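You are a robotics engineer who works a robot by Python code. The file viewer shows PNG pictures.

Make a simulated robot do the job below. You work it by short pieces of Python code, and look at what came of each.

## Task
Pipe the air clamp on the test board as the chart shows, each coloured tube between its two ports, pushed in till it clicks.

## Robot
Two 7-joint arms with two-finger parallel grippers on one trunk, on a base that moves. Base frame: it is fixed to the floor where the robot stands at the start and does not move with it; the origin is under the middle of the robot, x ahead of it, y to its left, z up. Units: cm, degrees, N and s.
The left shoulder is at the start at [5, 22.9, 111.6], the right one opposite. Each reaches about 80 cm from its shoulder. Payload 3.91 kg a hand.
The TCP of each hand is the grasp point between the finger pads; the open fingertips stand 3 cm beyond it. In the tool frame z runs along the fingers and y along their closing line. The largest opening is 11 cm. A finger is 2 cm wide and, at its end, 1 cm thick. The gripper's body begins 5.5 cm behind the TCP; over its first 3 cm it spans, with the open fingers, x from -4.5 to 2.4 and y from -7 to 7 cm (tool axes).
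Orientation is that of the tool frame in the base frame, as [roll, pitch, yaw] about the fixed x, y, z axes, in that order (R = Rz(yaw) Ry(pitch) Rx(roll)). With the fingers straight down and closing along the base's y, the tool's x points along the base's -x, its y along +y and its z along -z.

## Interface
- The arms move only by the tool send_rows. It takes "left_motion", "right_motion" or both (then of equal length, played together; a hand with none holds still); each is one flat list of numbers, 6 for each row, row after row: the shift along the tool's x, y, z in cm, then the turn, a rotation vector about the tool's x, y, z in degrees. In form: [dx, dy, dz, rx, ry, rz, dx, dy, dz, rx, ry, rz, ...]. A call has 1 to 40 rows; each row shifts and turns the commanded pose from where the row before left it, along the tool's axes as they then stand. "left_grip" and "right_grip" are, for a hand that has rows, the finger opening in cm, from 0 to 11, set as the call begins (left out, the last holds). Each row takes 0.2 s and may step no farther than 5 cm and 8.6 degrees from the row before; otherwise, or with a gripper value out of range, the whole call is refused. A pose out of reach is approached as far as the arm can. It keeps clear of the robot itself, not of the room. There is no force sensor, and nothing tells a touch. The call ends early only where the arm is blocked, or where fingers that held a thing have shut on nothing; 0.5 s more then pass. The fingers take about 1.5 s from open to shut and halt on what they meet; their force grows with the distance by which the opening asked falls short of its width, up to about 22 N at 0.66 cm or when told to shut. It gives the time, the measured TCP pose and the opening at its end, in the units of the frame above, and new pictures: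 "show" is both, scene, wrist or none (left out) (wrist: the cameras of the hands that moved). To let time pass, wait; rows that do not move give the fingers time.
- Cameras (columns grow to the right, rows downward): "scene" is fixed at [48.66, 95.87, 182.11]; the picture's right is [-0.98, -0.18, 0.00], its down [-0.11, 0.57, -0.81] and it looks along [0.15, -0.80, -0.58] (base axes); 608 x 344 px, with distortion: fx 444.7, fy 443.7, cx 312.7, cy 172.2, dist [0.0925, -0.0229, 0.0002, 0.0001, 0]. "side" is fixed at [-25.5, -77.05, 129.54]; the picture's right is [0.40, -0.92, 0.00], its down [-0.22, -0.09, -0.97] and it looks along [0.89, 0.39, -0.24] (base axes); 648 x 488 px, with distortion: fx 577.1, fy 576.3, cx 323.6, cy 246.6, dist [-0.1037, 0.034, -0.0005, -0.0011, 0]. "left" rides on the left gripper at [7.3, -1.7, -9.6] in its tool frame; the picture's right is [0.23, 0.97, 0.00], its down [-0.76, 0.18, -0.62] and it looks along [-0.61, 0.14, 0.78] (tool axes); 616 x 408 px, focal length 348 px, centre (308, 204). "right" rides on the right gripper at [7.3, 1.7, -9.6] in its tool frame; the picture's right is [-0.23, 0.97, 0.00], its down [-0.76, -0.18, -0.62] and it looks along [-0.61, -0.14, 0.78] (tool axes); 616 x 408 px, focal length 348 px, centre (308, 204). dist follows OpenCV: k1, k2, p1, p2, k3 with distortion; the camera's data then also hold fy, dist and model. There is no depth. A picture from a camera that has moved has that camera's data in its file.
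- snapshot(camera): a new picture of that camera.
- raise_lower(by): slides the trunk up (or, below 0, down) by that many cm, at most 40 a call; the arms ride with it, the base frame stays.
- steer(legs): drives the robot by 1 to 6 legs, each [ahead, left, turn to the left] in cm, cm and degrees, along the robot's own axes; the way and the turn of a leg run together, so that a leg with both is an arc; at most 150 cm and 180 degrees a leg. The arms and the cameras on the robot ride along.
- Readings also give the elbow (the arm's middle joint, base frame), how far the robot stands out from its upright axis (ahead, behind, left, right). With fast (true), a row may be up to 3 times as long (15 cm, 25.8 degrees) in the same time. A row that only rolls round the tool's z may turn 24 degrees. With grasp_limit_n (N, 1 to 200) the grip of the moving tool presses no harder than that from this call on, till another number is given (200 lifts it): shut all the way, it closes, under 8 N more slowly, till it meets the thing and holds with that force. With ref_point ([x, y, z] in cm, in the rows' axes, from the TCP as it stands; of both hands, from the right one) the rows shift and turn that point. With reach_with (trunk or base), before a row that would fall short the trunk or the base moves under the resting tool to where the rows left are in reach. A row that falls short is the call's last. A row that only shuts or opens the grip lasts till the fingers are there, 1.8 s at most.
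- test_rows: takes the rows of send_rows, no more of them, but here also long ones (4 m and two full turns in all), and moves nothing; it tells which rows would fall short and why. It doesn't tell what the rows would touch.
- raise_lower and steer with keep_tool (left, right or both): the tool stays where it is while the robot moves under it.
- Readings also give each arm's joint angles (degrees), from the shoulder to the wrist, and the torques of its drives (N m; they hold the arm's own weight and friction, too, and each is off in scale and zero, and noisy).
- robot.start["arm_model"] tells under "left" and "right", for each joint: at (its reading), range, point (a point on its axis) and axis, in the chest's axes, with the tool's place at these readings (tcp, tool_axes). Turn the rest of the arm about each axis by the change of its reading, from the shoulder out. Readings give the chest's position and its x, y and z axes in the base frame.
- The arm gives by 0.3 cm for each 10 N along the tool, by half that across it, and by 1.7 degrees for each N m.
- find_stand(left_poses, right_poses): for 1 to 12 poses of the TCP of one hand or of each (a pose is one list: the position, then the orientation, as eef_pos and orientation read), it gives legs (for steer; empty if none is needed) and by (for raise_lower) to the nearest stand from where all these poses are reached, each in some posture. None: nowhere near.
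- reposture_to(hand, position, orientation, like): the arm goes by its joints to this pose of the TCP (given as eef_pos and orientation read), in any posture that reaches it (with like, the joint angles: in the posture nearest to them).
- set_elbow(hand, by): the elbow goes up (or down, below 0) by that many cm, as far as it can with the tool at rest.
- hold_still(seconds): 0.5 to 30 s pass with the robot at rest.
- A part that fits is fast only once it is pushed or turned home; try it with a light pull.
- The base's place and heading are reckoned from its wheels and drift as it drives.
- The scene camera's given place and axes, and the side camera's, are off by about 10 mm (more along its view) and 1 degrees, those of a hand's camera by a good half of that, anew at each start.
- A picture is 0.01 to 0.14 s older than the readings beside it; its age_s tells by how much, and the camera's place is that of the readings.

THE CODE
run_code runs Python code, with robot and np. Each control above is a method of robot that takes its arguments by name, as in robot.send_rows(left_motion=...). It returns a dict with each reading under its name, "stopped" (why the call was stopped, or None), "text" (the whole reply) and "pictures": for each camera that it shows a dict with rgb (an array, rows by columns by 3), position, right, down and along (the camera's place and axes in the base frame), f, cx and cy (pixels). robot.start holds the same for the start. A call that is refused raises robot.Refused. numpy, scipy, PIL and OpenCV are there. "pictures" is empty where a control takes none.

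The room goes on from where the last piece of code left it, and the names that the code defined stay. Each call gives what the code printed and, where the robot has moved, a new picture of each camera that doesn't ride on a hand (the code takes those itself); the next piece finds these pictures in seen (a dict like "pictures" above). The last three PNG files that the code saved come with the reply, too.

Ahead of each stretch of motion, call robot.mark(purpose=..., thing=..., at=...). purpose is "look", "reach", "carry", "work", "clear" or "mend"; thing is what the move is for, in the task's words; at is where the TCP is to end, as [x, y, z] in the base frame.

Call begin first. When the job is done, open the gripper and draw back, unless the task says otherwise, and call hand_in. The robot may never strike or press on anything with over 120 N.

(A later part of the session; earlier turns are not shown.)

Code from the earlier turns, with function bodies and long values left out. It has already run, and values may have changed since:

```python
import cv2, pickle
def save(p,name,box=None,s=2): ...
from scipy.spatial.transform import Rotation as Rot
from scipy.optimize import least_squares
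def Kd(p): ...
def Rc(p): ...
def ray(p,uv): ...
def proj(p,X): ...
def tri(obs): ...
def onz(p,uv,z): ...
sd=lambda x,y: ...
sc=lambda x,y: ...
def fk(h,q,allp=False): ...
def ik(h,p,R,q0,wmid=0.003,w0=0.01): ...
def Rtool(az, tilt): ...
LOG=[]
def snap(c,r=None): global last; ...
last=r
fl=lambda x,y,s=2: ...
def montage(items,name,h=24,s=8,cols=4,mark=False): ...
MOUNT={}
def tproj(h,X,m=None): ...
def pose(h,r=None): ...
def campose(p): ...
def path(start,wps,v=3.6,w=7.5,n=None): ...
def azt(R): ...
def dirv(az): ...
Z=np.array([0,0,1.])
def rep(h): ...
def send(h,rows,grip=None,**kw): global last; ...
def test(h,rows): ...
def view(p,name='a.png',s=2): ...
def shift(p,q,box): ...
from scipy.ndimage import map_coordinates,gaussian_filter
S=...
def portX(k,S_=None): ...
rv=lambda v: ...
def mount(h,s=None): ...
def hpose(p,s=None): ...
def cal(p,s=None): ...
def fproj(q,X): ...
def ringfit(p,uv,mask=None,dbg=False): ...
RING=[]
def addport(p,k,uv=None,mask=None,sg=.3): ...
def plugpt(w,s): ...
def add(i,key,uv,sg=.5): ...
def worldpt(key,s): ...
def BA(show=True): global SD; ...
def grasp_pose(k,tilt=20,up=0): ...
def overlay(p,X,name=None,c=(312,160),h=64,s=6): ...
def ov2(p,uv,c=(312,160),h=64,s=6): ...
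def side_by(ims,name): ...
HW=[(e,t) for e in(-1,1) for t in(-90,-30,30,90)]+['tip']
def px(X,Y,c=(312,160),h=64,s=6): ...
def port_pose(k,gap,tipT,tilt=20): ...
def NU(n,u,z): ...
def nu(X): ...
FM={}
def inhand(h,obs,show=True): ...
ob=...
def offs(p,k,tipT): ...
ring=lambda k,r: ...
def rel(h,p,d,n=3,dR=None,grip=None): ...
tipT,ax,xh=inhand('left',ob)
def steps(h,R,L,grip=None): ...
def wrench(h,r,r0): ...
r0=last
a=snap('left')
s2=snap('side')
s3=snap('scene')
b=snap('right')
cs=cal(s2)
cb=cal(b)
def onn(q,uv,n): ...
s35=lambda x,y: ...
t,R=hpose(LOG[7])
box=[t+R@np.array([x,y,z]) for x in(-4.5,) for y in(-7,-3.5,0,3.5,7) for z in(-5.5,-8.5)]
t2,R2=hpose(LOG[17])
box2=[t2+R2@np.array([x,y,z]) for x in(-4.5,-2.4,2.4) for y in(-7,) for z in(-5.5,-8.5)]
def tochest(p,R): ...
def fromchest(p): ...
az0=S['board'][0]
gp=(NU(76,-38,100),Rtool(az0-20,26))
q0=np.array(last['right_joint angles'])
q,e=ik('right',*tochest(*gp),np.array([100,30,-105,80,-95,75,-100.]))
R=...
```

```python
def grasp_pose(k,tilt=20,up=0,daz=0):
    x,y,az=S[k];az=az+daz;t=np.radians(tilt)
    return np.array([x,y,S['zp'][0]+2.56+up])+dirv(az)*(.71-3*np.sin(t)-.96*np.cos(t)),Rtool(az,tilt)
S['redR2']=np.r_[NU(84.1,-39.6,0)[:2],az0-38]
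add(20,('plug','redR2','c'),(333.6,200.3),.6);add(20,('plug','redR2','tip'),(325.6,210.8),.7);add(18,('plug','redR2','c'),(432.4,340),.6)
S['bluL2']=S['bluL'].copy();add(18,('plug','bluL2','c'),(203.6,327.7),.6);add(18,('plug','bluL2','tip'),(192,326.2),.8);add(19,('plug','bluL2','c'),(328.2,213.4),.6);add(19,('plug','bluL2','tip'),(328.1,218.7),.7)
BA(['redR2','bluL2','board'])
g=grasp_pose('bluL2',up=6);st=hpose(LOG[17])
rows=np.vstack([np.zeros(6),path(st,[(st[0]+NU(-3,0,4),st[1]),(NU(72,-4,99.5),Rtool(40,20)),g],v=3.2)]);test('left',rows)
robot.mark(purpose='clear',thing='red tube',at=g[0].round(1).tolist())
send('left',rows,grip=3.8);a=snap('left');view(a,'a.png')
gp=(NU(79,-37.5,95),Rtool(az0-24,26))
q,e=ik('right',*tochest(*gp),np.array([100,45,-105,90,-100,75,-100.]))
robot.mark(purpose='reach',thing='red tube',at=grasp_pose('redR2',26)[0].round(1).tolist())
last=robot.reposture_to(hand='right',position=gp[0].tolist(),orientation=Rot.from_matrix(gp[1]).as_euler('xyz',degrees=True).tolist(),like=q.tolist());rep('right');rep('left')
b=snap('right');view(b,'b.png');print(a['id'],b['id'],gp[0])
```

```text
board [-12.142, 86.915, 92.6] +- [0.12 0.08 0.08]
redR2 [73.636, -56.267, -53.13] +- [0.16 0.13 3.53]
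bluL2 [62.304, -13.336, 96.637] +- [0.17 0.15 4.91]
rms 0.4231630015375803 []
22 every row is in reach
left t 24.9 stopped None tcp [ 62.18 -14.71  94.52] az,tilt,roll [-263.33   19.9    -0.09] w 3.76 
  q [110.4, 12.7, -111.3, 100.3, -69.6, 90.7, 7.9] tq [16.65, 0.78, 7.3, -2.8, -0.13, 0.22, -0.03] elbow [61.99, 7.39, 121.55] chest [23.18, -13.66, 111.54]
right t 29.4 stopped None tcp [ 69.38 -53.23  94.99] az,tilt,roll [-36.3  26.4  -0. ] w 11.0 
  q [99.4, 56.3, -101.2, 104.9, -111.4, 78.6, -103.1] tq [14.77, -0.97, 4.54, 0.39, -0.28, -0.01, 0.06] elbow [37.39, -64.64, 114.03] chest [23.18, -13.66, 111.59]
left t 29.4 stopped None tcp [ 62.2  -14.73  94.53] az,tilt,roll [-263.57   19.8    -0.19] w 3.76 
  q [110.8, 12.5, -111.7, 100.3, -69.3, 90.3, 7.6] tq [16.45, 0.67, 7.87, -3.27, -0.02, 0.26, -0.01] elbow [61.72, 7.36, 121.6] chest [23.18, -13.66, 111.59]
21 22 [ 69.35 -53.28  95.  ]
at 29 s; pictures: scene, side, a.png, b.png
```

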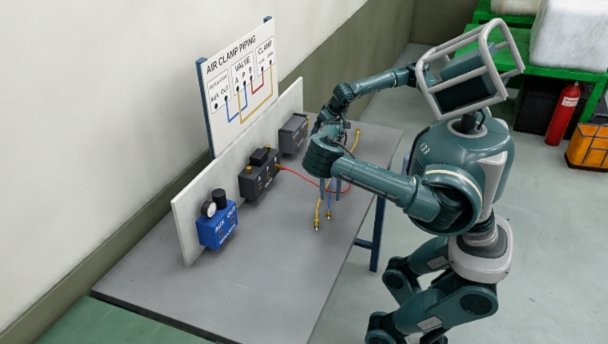

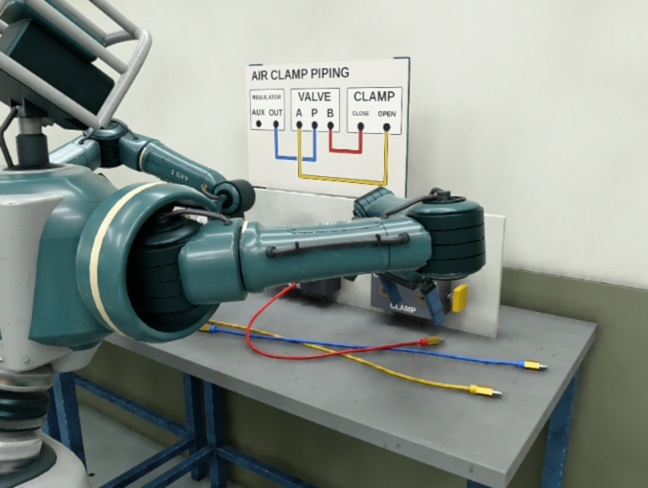

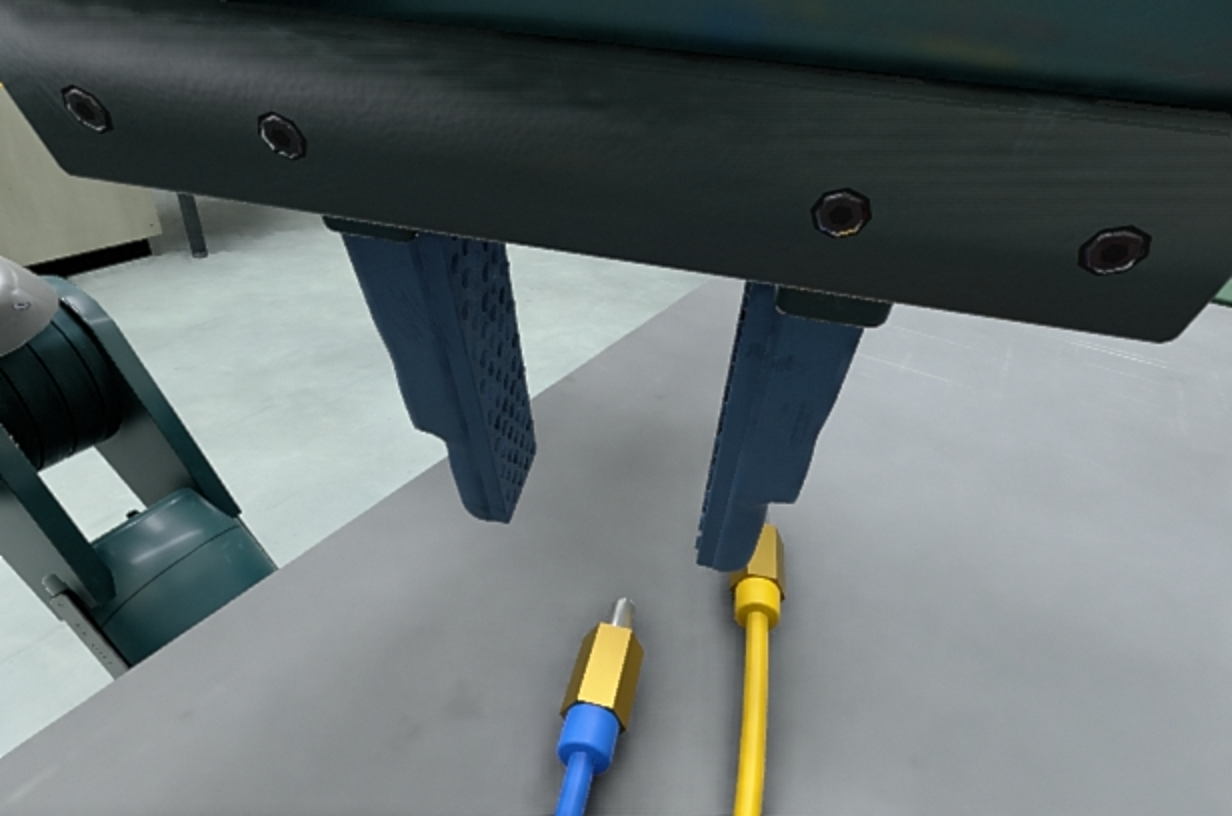

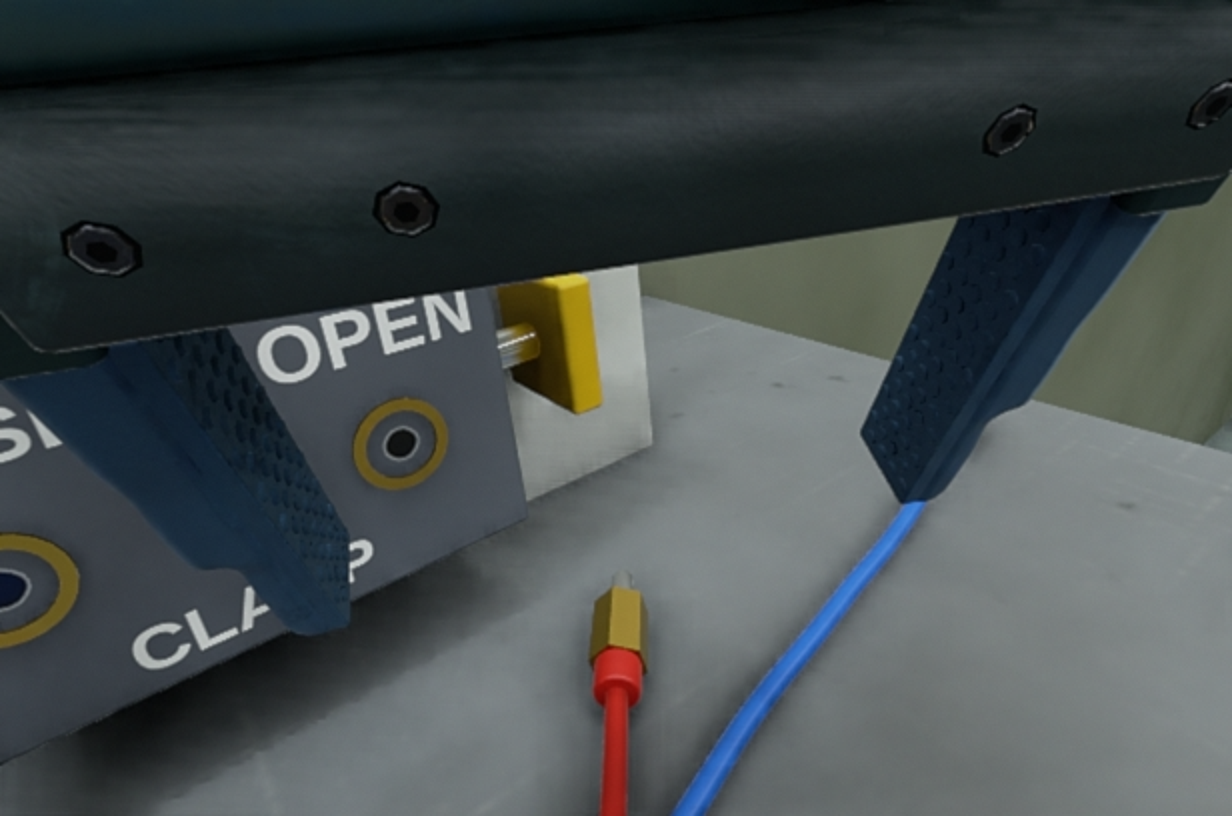

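```python
addport(b,'OPEN',fl(400,443),sg=.2);addport(b,'CLOSE',fl(3,590),sg=.5);RING.pop()
side_by([overlay(b,[worldpt(('plug','redR2',w),S) for w in HW],c=(306,88),h=40,s=9),overlay(a,[worldpt(('plug','bluL2',w),S) for w in HW],c=(314,70),h=40,s=9)],'a.png')
```

```text
22 OPEN [415.25 185.75] [414.41 185.31] 1.079
22 CLOSE [613.75 112.25] [615.63 111.5 ] 1.086
at 29 s; pictures: a.png
```

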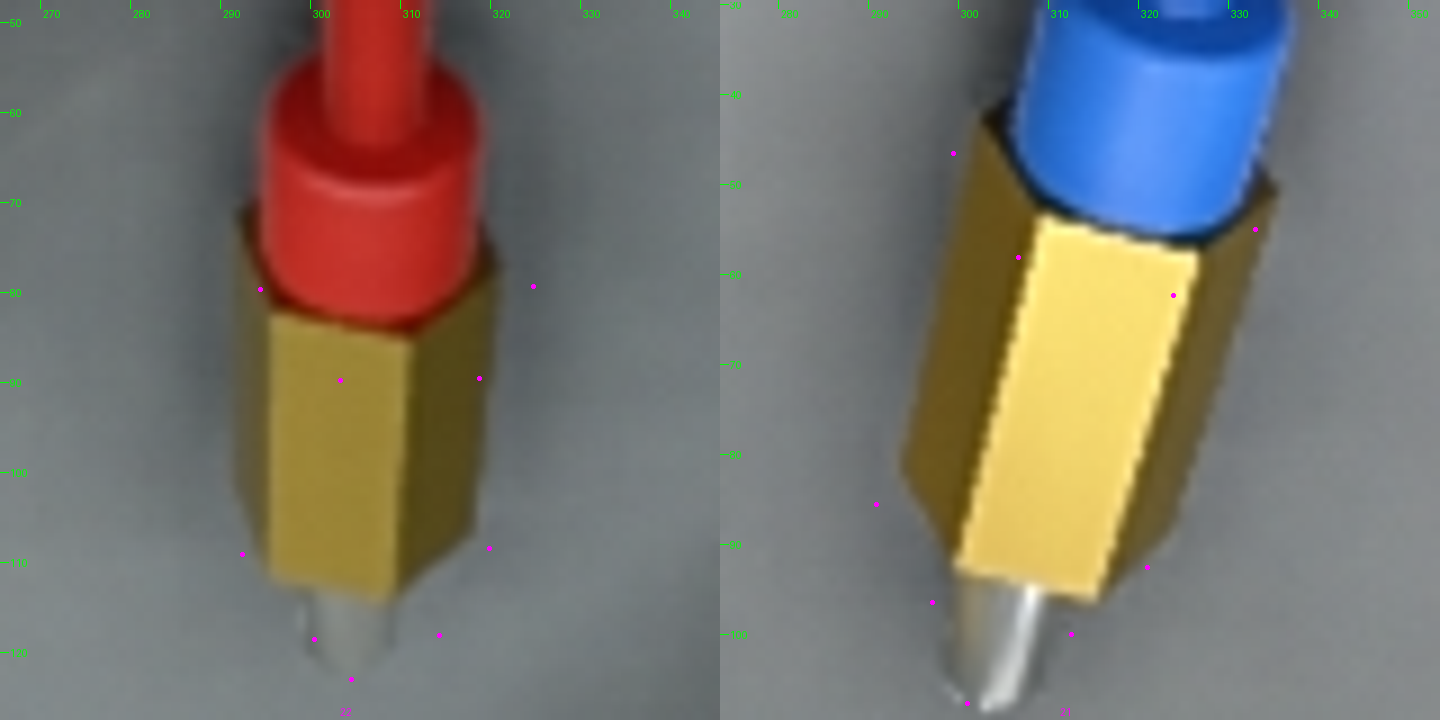

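```python
_wp=worldpt
def worldpt(key,s):
    if key[0]=='plug' and len(s[key[1]])==4:
        x,y,az,ro=s[key[1]];l=rv([ro,0,0])@plugpt(key[2],s);dz=s['hex'][0]*(np.cos(np.radians(30-abs(ro)))-.866)
        return np.array([x,y,s['zp'][0]+dz])+dirv(az)*l[0]+dirv(az+90)*l[1]+Z*l[2]
    return _wp(key,s)
def grasp_pose(k,tilt=20,up=0,daz=0):
    x,y,az=S[k][:3];az=az+daz;t=np.radians(tilt)
    return np.array([x,y,S['zp'][0]+2.56+up])+dirv(az)*(.71-3*np.sin(t)-.96*np.cos(t)),Rtool(az,tilt)
S['redR2']=np.r_[S['redR2'],5.]
W8=[(-1,-30),(-1,30),(1,-30),(1,30),(-1,-90),(-1,90),(1,-90),(1,90)]
def addplug(i,k,L,c,h=40,s=9,dx=0):
    for w,xy in zip(W8,L):
        if xy:add(i,('plug',k,w),px(xy[0]-dx,xy[1],c,h,s))
addplug(22,'redR2',[(270,313),(413,338),(268,579),(395,603),(233,212),(501,262),(234,487),(475,535)],(306,88))
addplug(21,'bluL2',[(1038,213),(1200,251),(955,568),(1098,603),(980,117),(1279,188),(898,468),(1170,535)],(314,70),dx=720)
BA(['right','left','board','zp','redR2','bluL2','CLOSE','OPEN','e22','e21','hex'])
az0=S['board'][0];print(nu(np.r_[S['redR2'][:2],0]),S['redR2'][2]-az0)
for daz,tl in[(0,26),(5,26),(8,26),(10,26)]:
    t,R=grasp_pose('redR2',tl,0,daz);print(daz,tl,[nu(t+R@np.array(v)).round(1).tolist() for v in[(-2.4,6.6,-5.5),(-4.5,2,-5.5),(-1,2.9,3),(-1,3.8,0)]])
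```

```text
left [0.122, -0.103, -0.257, 0.004, 0.052, -0.137] +- [0.04 0.03 0.07 0.14 0.11 0.07]
right [-0.271, 0.313, 0.159, -0.976, -0.277, 0.215] +- [0.04 0.05 0.07 0.14 0.15 0.09]
board [-12.144, 86.911, 92.567] +- [0.1  0.07 0.08]
hex [0.851, 2.427, 1.401] +- [0.01 0.02 0.05]
zp [85.832] +- [0.09]
CLOSE [-27.261] +- [0.17]
OPEN [-35.636] +- [0.18]
redR2 [73.488, -56.198, -50.67, 17.611] +- [0.09 0.1  0.51 0.99]
bluL2 [62.243, -13.464, 97.01] +- [0.08 0.09 0.43]
e21 [0.001, 0.061, 0.054, 0.006, -0.002, -0.0] +- [0.08 0.08 0.08 0.08 0.08 0.08]
e22 [0.059, 0.002, 0.249, 0.016, -0.015, -0.004] +- [0.07 0.06 0.05 0.07 0.08 0.08]
rms 0.45511005579120006 []
[ 83.67 -39.48   0.  ] -38.52637704971676
0 26 [[86.4, -33.2, 94.4], [85.0, -38.0, 95.3], [86.1, -37.7, 86.1], [85.6, -36.2, 88.8]]
5 26 [[85.9, -33.0, 94.4], [84.9, -37.9, 95.3], [85.9, -37.5, 86.1], [85.3, -36.0, 88.8]]
8 26 [[85.5, -32.9, 94.4], [84.8, -37.8, 95.3], [85.8, -37.4, 86.1], [85.1, -35.9, 88.8]]
10 26 [[85.3, -32.9, 94.4], [84.8, -37.8, 95.3], [85.7, -37.3, 86.1], [85.0, -35.9, 88.8]]
at 29 s; pictures: none, as the robot has not moved
```

```python
def setcp(p):
    t,R=campose(p);p['cp']=((t+p['tcp'])/2,Rot.from_matrix([R,p['R']]).mean().as_matrix())
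for p in LOG:
    if p['cam'] in MOUNT:setcp(p)
_snap=snap
def snap(c):
    p=_snap(c)
    if c in MOUNT:setcp(p)
    return p
BA(['right','left','board','zp','redR2','e22']);print(np.std([S[k] for k in S if k[0]=='e'],0),hpose(b)[0])
g=grasp_pose('redR2',26,0,6);az0=S['board'][0]
rows=path(hpose(b),[(g[0]+NU(-1,.5,2.8),g[1]),g],n=9)
robot.mark(purpose='reach',thing='red tube',at=g[0].round(1).tolist())
send('right',rows,grip=3.8);b=snap('right');print(g[0],hpose(b)[0],b['id'])
overlay(b,[worldpt(('plug','redR2',w),S) for w in HW],c=(300,150)).save('a.png');view(b,'b.png',1.5)
```

```text
left [0.128, -0.101, -0.257, -0.014, 0.038, -0.13] +- [0.04 0.03 0.07 0.14 0.11 0.07]
right [-0.307, 0.318, 0.145, -0.827, -0.319, 0.157] +- [0.04 0.05 0.07 0.13 0.15 0.09]
board [-12.07, 86.926, 92.498] +- [0.1  0.07 0.07]
zp [85.739] +- [0.09]
redR2 [73.535, -56.242, -50.778, 17.56] +- [0.09 0.1  0.51 0.99]
e22 [0.046, -0.001, 0.119, -0.005, -0.005, 0.006] +- [0.07 0.06 0.05 0.07 0.08 0.08]
rms 0.449727355478569 []
[0.03 0.03 0.05 0.01 0.01 0.01] [ 69.39 -53.22  95.03]
right t 31.6 stopped None tcp [ 72.44 -55.22  88.27] az,tilt,roll [-44.44  25.5   -0.09] w 3.78 
  q [91.5, 50.0, -103.3, 92.6, -115.5, 73.2, -97.2] tq [15.32, -0.48, 4.42, 0.21, -0.29, -0.15, 0.06] elbow [40.49, -63.32, 111.54] chest [23.18, -13.66, 111.59]
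[ 72.49 -55.21  88.3 ] [ 72.46 -55.16  88.21] 23
at 32 s; pictures: scene, side, a.png, b.png
```

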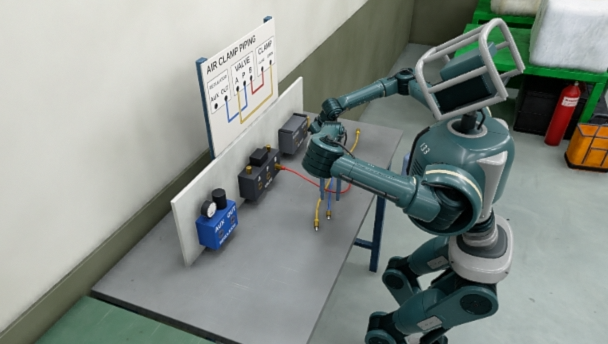

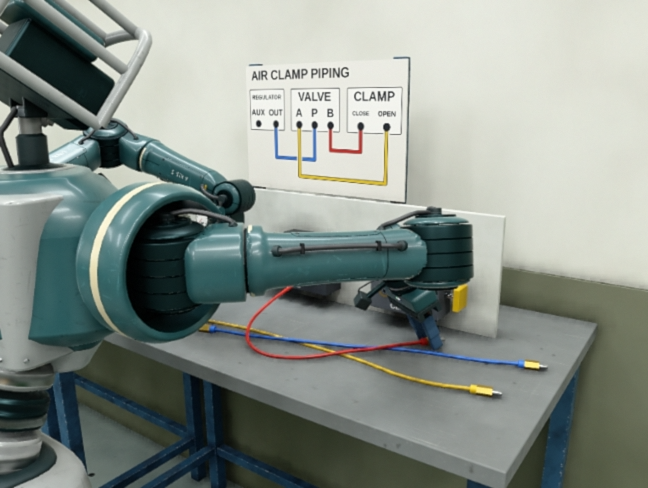

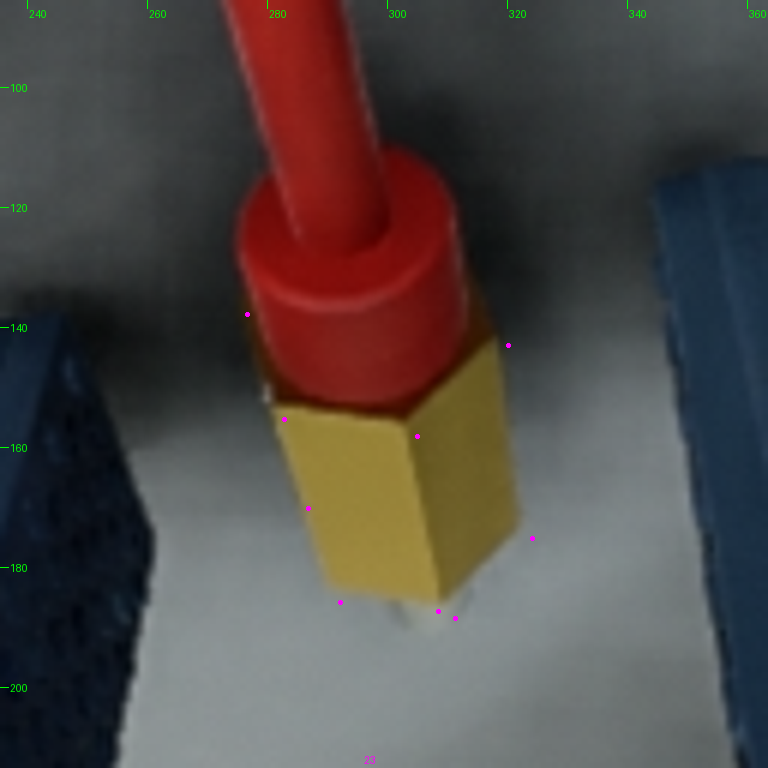

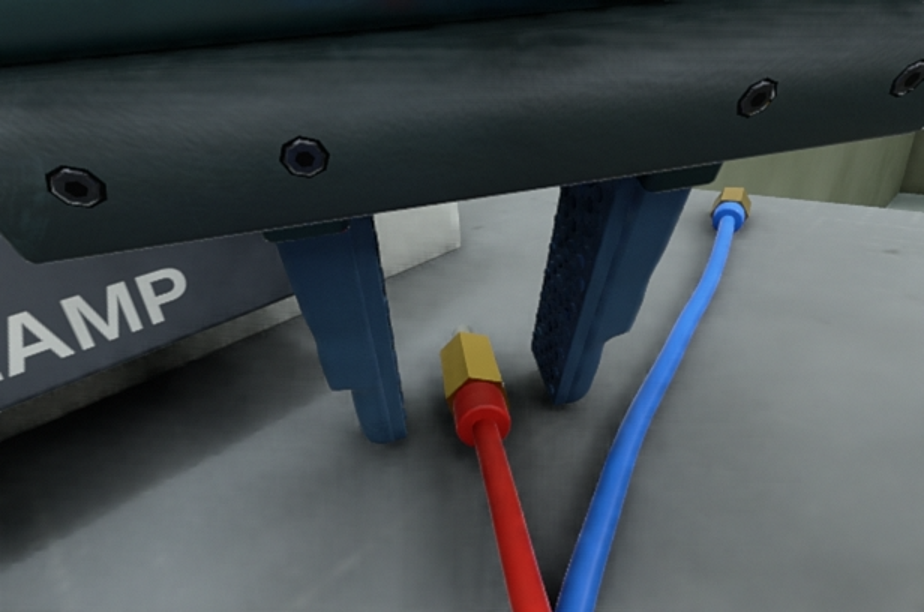

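```python
addplug(23,'redR2',[(271,405),(405,422),(328,585),(443,602),None,(497,334),None,(522,524)],(300,150),64,6)
for x,y,X,Y in[(1,-1,64,315),(-1,-1,157,540),(1,1,656,186)]:add(23,('fing',23,x,y*3.78/2),px(X,Y,(300,150)))
BA(['right','zp','redR2','e23','hex'])
t,R=hpose(b);print(R.T@(worldpt(('plug','redR2','c'),S)-t))
send('right',np.zeros((1,6)),grip=0);b=snap('right')
ov2(b,[0,0],c=(300,150)).save('a.png')
```

```text
right [-0.278, 0.344, 0.122, -0.863, -0.37, 0.144] +- [0.03 0.04 0.07 0.12 0.13 0.08]
hex [0.855, 2.427, 1.405] +- [0.01 0.02 0.05]
zp [85.713] +- [0.08]
redR2 [73.53, -56.281, -50.848, 18.016] +- [0.08 0.09 0.33 0.69]
e23 [0.035, 0.011, 0.121, -0.018, -0.011, 0.003] +- [0.06 0.07 0.06 0.08 0.08 0.08]
rms 0.4735547621312212 []
[-0.29 -0.08  2.93]
right t 32.4 stopped None tcp [ 72.44 -55.21  88.25] az,tilt,roll [-44.44  25.5   -0.09] w 1.36 
  q [91.5, 50.0, -103.3, 92.6, -115.5, 73.2, -97.2] tq [15.92, 0.2, 4.5, 0.54, -0.21, -0.06, 0.01] elbow [40.49, -63.32, 111.54] chest [23.18, -13.66, 111.59]
at 32 s; pictures: scene, side, a.png
```

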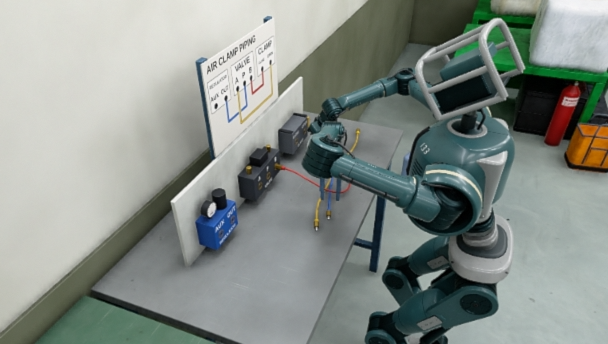

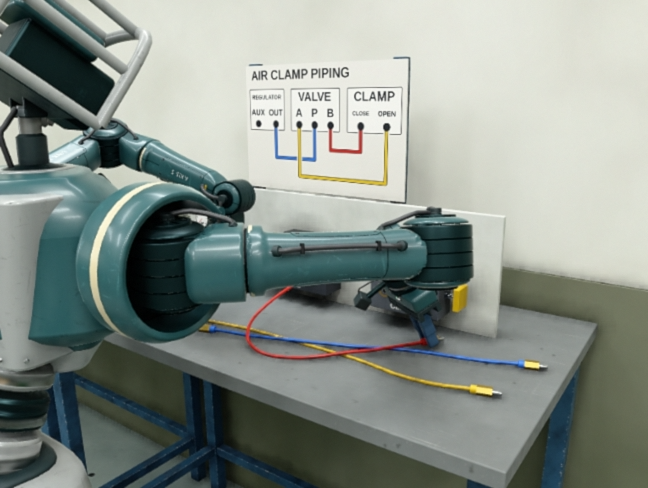

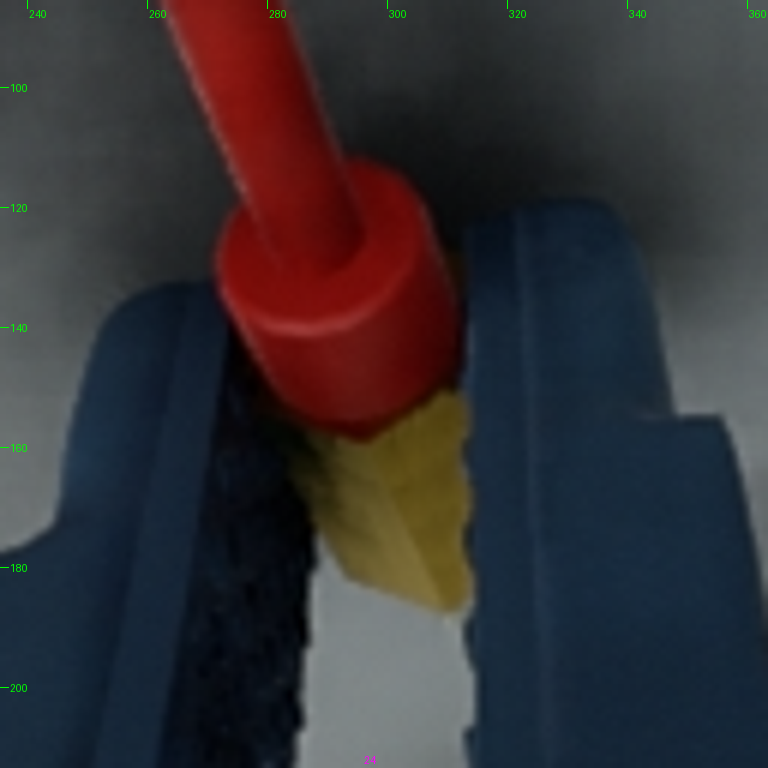

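```python
from scipy.spatial import ConvexHull
COL=np.array([.7,1.0])
def score(p,col):
    im=p['rgb'].astype(float);r,g,b_=im[...,0],im[...,1],im[...,2]
    return {'red':r-g,'blu':b_-r,'yel':(r+g)/2-b_}[col]
def pframe(x):return x[:3],rv([0,x[3],0])@rv([0,0,x[4]])@np.diag([-1.,1,-1])@rv([x[5],0,0])
TH=np.linspace(0,2*np.pi,72,endpoint=False)
def collar_hull(h,x,col=None):
    col=COL if col is None else col;c,R=pframe(np.r_[x[:5],0]);L=S['hex'][1]/2
    X=np.vstack([np.c_[np.full(72,-L-e),col[0]*np.cos(TH),col[0]*np.sin(TH)] for e in(0,col[1])])
    uv=tproj(h,c+X@R.T,mount(h));return uv,ConvexHull(uv)
def collar_pts(p,x,col):
    h=p['cam'];uv,H=collar_hull(h,x);sc_=score(p,col);V=uv[H.vertices];out=[]
    c,R=pframe(x);L=S['hex'][1]/2;a0=tproj(h,c-R[:,0]*(L+COL[1]),mount(h));a1=tproj(h,c-R[:,0]*L,mount(h));d=(a1-a0)/np.linalg.norm(a1-a0)
    Vc=np.vstack([V,V[:1]]);sl=np.r_[0,np.cumsum(np.linalg.norm(np.diff(Vc,axis=0),axis=1))]
    for s in np.arange(0,sl[-1],2.):
        f=lambda s:np.array([np.interp(s%sl[-1],sl,Vc[:,j]) for j in(0,1)]);q=f(s);t=f(s+1)-f(s-1);n=np.array([t[1],-t[0]])/np.linalg.norm(t)
        if n@(q-V.mean(0))<0:n=-n
        al=(q-a0)@d;lat=abs((q-a0)@np.array([d[1],-d[0]]))
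        if (al<0 and lat<12.5) or al>6:continue
        k=np.arange(-5,5.01,.25);v=map_coordinates(sc_,[q[1]+k*n[1],q[0]+k*n[0]],order=1);hi=v[:8].mean();lo=v[-6:].mean()
        if hi-lo<20:continue
        j=np.where(v>(hi+lo)/2)[0].max()
        if j>=len(k)-1:continue
        out.append(q+n*(k[j]+.25*(v[j]-(hi+lo)/2)/(v[j]-v[j+1])))
    return np.array(out)
def hulld(h,x,P_,col=None):
    uv,H=collar_hull(h,x,col);return (P_@H.equations[:,:2].T+H.equations[:,2]).max(1)
def xfrom(p,k):
    t,R=hpose(p);c=R.T@(worldpt(('plug',k,'c'),S)-t);d=R.T@dirv(S[k][2]);return np.r_[c,np.degrees(np.arctan2(d[2],-d[0])),-np.degrees(np.arcsin(d[1])),0]
cs_=[]
for i,k in[(7,'redL'),(10,'redL'),(22,'redR2'),(23,'redR2'),(21,'bluL2')]:
    x=xfrom(LOG[i],k);P_=collar_pts(LOG[i],x,k[:3]);o=least_squares(lambda c:hulld(LOG[i]['cam'],x,P_,c),COL);print(i,len(P_),o.x.round(3).tolist(),o.fun.std().round(2));cs_.append(o.x)
COL=(cs_[1]+cs_[3])/2
def inhand2(p,obs,col,x0):
    h=p['cam'];m=mount(h);x=np.array(x0,float)
    for it in range(3):
        P_=collar_pts(p,x,col) if it else np.zeros((0,2))
        def f(x):
            c,R=pframe(x);return np.r_[np.concatenate([(tproj(h,c+R@plugpt(w,S),m)-uv)/.4 for w,uv in obs]),hulld(h,x,P_)/.8 if len(P_) else [],x[1]/.04,x[4]/.7,(x[3]-x0[3])/4,(x[5]-x0[5])/3,(x[[0,2]]-np.array(x0)[[0,2]])/.15]
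        o=least_squares(f,x,loss='soft_l1',f_scale=1.5);x=o.x
    c,R=pframe(x);tip=c+R@plugpt('tip',S);print('inhand',x,'+-',np.sqrt(np.diag(np.linalg.inv(o.jac.T@o.jac))),'tip',tip,'rms',np.sqrt((o.fun**2).mean()).round(2))
    im=ov2(p,np.vstack([tproj(h,[c+R@plugpt(w,S) for w in HW+[(-1,150),(-1,-150)]],m),P_]),c=CC[h]);return tip,x,im
CC={'left':(312,160),'right':(300,150)}
def mkob(h,L):return [(w,np.array(px(*xy,CC[h]))) for w,xy in L]
ob=mkob('right',[((-1,30),(362,443)),((1,30),(453,615)),((1,-30),(347,577))])
tipT,xh,im=inhand2(b,ob,'red',[-.29,0,2.92,25.5,0,30]);im.save('a.png')
```

```text
7 11 [0.639, 0.911] 0.24
10 18 [0.646, 0.935] 0.4
22 10 [0.639, 0.888] 0.08
23 20 [0.656, 0.899] 0.1
21 12 [0.648, 0.911] 0.3
inhand [-0.39  0.    2.94 26.13 -0.76 32.37] +- [0.04 0.02 0.07 0.57 0.36 1.14] tip [-2.74  0.04  4.09] rms 0.53
at 32 s; pictures: a.png
```

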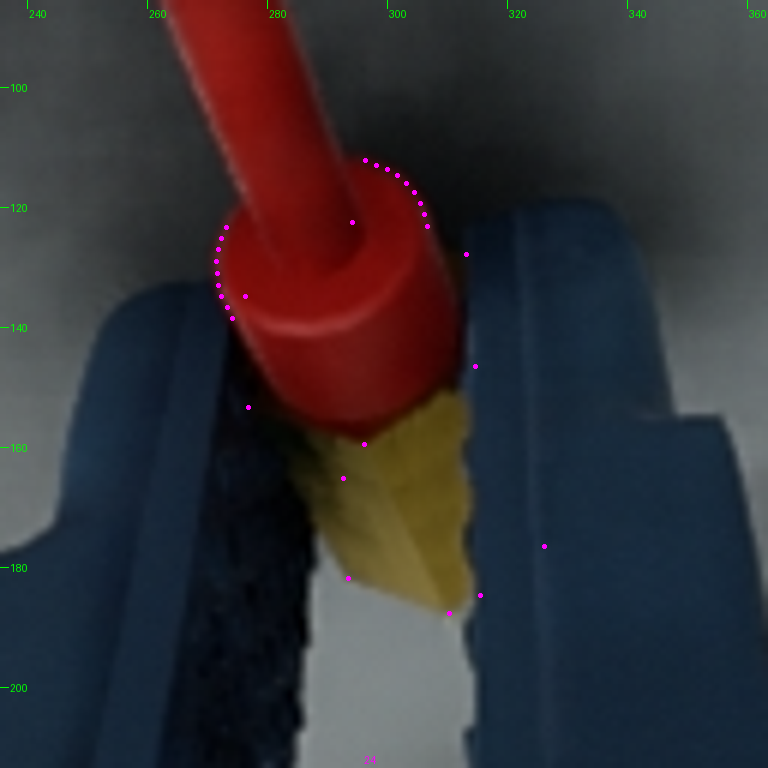

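```python
st=hpose(b);g=port_pose('CLOSE',1.0,tipT,xh[3]);az0=S['board'][0]
rows=path(st,[(st[0]+NU(-1.6,3,3.5),Rtool(az0-24,26)),g],v=2.5,w=6)
robot.mark(purpose='carry',thing='red tube',at=g[0].round(1).tolist())
send('right',rows);b=snap('right');view(b,'b.png',1.5)
m=np.ones((408,616),np.uint8)
cv2.fillPoly(m,[np.array([(310,118),(345,113),(395,245),(312,270)]),np.array([(276,130),(245,130),(190,280),(282,285),(290,175)]),np.array([(0,315),(616,222),(616,408),(0,408)])],0);FM['right']=m>0
cv2.fillPoly(m,[np.array([(268,105),(320,105),(320,192),(302,194),(290,187),(268,140)])],0);FM['rightp']=m>0
addport(b,'OPEN',None,FM['right'],sg=.2);BA(['right','e%d'%b['id']])
tipT,xh,im=inhand2(b,ob,'red',xh);d=offs(b,'CLOSE',tipT)
side_by([im,overlay(b,ring('CLOSE',1.08)+ring('CLOSE',.5),c=(310,190))],'a.png')
```

```text
right t 34.4 stopped None tcp [ 74.06 -43.96  95.  ] az,tilt,roll [-12.31  26.5    0.18] w 1.36 
  q [98.0, 44.8, -100.1, 100.1, -108.2, 70.5, -118.8] tq [15.64, -0.37, 4.83, -0.01, -0.23, -0.38, 0.06] elbow [42.81, -61.39, 114.61] chest [23.3, -13.67, 111.71]
25 OPEN [170.65 221.5 ] [171.48 219.61] 1.086
right [-0.278, 0.345, 0.122, -0.864, -0.372, 0.133] +- [0.03 0.04 0.07 0.12 0.13 0.08]
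e25 [0.001, -0.036, 0.081, -0.011, -0.004, -0.001] +- [0.06 0.07 0.05 0.08 0.08 0.08]
rms 0.4726607998313068 []
inhand [-0.42  0.    2.98 25.94 -0.72 32.94] +- [0.04 0.02 0.07 0.56 0.36 1.1 ] tip [-2.77  0.03  4.12] rms 0.5
port - tip (n,u,z) [ 0.99  0.11 -0.13] hand [-12.37  26.51   0.16] tcp [ 74.06 -43.98  95.06]
at 34 s; pictures: scene, side, b.png, a.png
```

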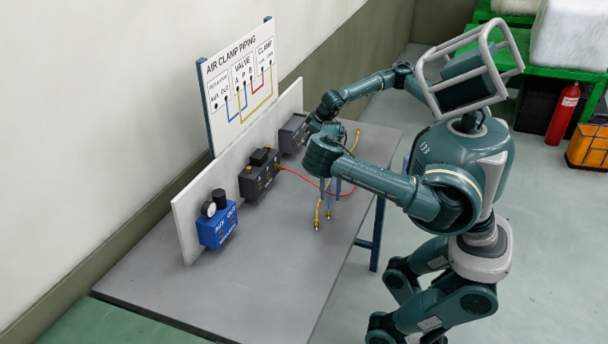

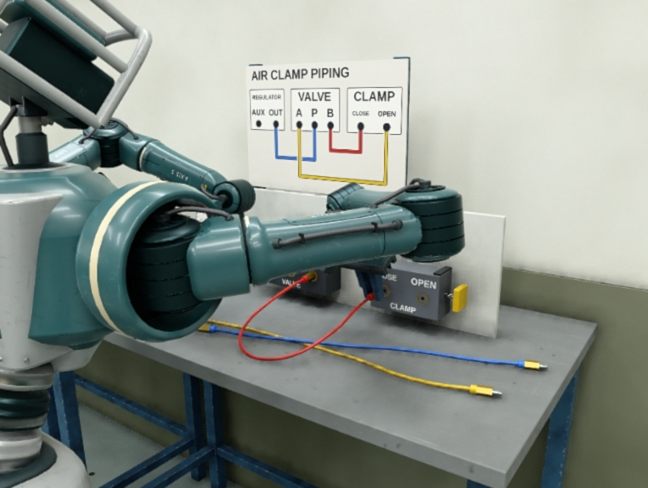

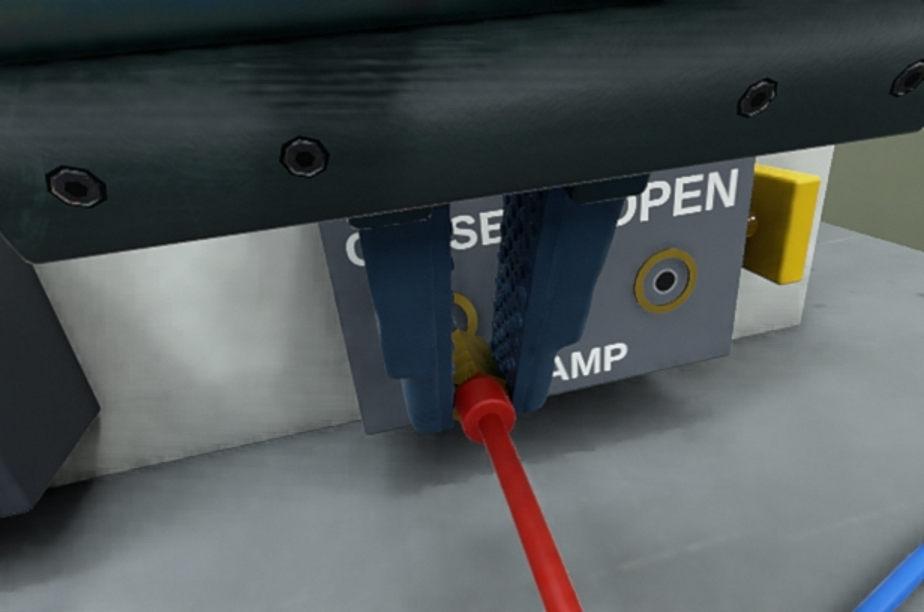

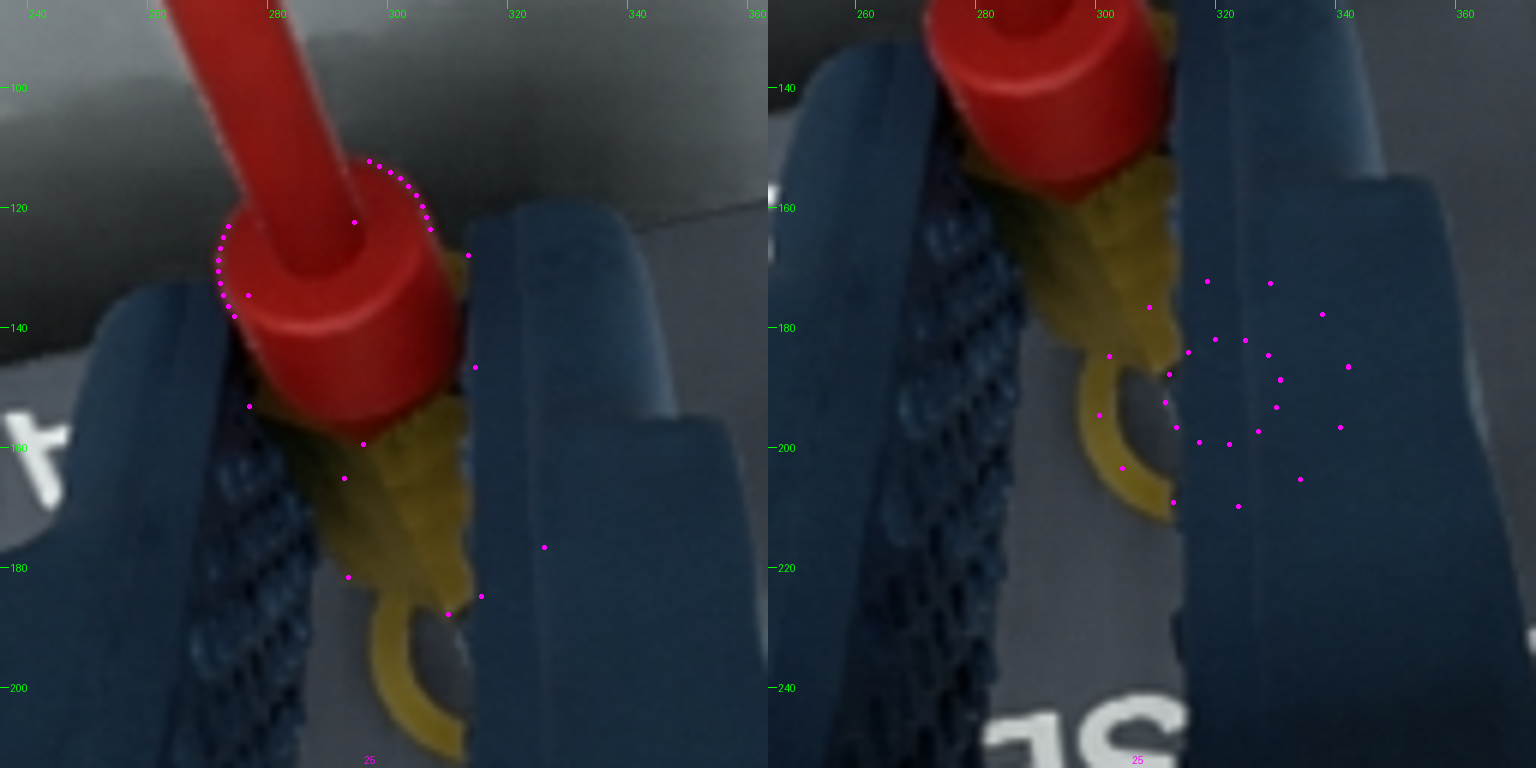

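```python
def insert(h,k,ref,p,d,tipT,thing,zb=.03,deep=2.4):
    global r0,Rins
    r0=last;Rins=hpose(p)[1]
    robot.mark(purpose='work',thing=thing,at=(hpose(p)[0]+NU(d[0]+1.6,d[1],d[2])).round(1).tolist())
    steps(h,Rins,[(max(d[0]-.45,.1),d[1],d[2]-zb),(.37,0,0),(.37,0,0),(.36,0,0)]);done=max(d[0]-.45,.1)+1.1-d[0]
    F=wrench(h,last,r0);print('F',F);p=snap(h)
    if ref:addport(p,ref,None,FM[h],sg=.2);BA([])
    d2=offs(p,k,tipT)
    if F[0]>9 or d2[0]>-.35:print('NOT ENTERED FREELY');return p
    steps(h,Rins,[((deep-done)/5,0,0)]*5);print('F',wrench(h,last,r0));p=snap(h)
    if ref:addport(p,ref,None,FM[h],sg=.2);BA([])
    offs(p,k,tipT);return p
b=insert('right','CLOSE','OPEN',b,d,tipT,'red tube into clamp port CLOSE')
side_by([ov2(b,[uv for w,uv in ob],c=CC['right']),overlay(b,ring('CLOSE',1.08),c=(310,170))],'a.png')
```

```text
right t 35.5 stopped None tcp [ 75.64 -44.19  94.84] az,tilt,roll [-12.37  26.2    0.27] w 1.36 
  q [97.4, 42.8, -99.8, 95.7, -107.2, 69.8, -121.1] tq [17.59, -0.38, 5.37, -0.89, -0.65, -0.63, 0.02] elbow [43.65, -60.9, 114.44] chest [23.26, -13.66, 111.7]
F [ 2.3  -0.28  1.68]
26 OPEN [150.88 216.61] [152.15 213.35] 1.084
rms 0.4730465831547995 []
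port - tip (n,u,z) [-0.52 -0.01  0.07] hand [-12.35  26.19   0.21] tcp [ 75.58 -44.18  94.87]
right t 36.9 stopped None tcp [ 76.72 -44.48  94.91] az,tilt,roll [-12.29  25.4   -0.18] w 1.36 
  q [97.0, 40.8, -99.5, 91.5, -105.8, 69.9, -123.9] tq [20.23, -0.29, 6.18, -4.44, -2.23, -2.71, 0.0] elbow [44.43, -59.96, 114.37] chest [22.95, -13.51, 111.77]
F [18.95  2.53 -0.98]
27 OPEN [137.19 205.17] [138.11 203.78] 1.084
rms 0.4725660249866889 []
port - tip (n,u,z) [-1.64  0.02  0.1 ] hand [-12.33  25.38  -0.1 ] tcp [ 76.72 -44.43  94.89]
at 37 s; pictures: scene, side, a.png
```

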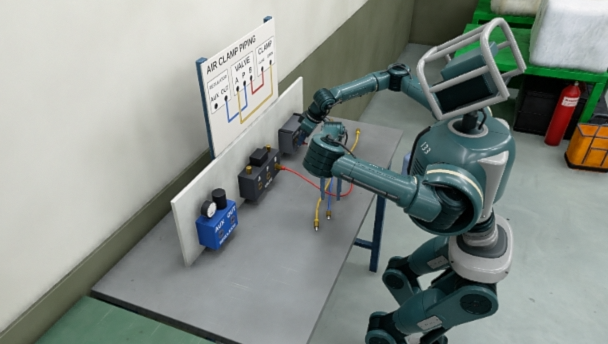

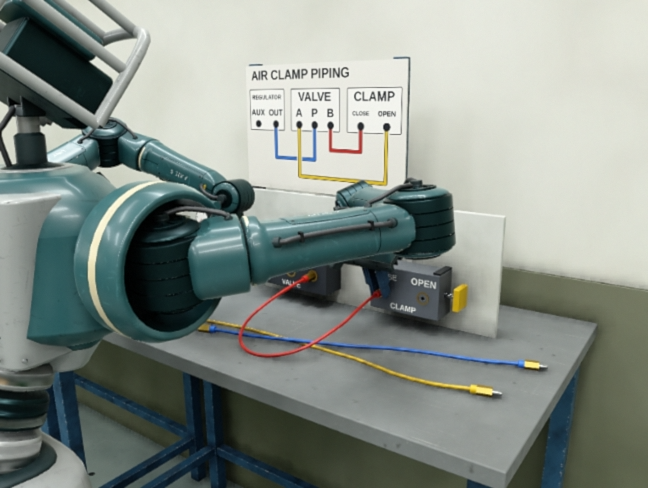

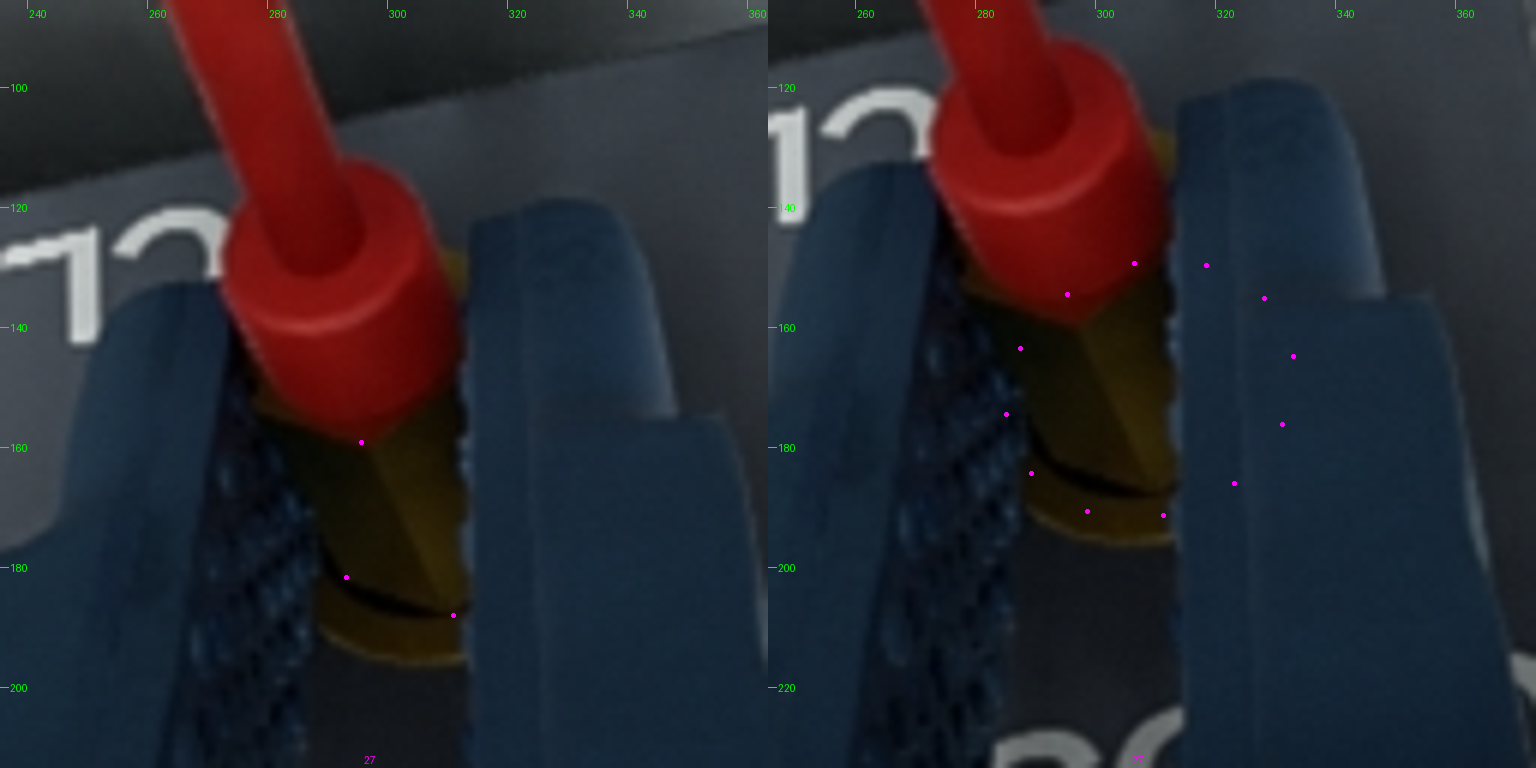

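```python
def pull(h,k,ref,tipT,by=1.08):
    steps(h,Rins,[(-by/2,0,0)]*2);print('F',wrench(h,last,r0));p=snap(h)
    if ref:addport(p,ref,None,FM[h],sg=.2);BA([])
    offs(p,k,tipT);return p
b0=b;b=pull('right','CLOSE','OPEN',tipT)
side_by([ov2(b0,[uv for w,uv in ob],c=CC['right'],s=4),ov2(b,[uv for w,uv in ob],c=CC['right'],s=4)],'a.png')
a=snap('left');s2=snap('side');s3=snap('scene');print(a['id'],s2['id'])
side_by([overlay(a,[worldpt(('plug','bluL2',w),S) for w in HW],c=(314,70),h=40,s=9),overlay(s2,[worldpt(('plug','bluR',w),S) for w in ['c','tip']],c=(530,365),h=40,s=9)],'b.png');save(s2,'c.png',(160,220,580,430),3.5)
```

```text
right t 37.6 stopped None tcp [ 76.67 -44.49  94.75] az,tilt,roll [-12.3  26.6   0. ] w 1.36 
  q [97.0, 41.8, -99.6, 93.4, -107.4, 69.4, -122.4] tq [15.93, -0.62, 4.49, 1.32, 0.25, 0.34, 0.09] elbow [43.95, -60.3, 114.35] chest [23.29, -13.51, 111.74]
F [-6.12 -1.25  2.05]
28 OPEN [137.6 206.5] [138.07 204.39] 1.086
rms 0.47258687536416966 []
port - tip (n,u,z) [-1.62  0.01  0.07] hand [-12.3   26.59   0.  ] tcp [ 76.65 -44.41  94.81]
29 30
at 38 s; pictures: scene, side, a.png, b.png, c.png
```

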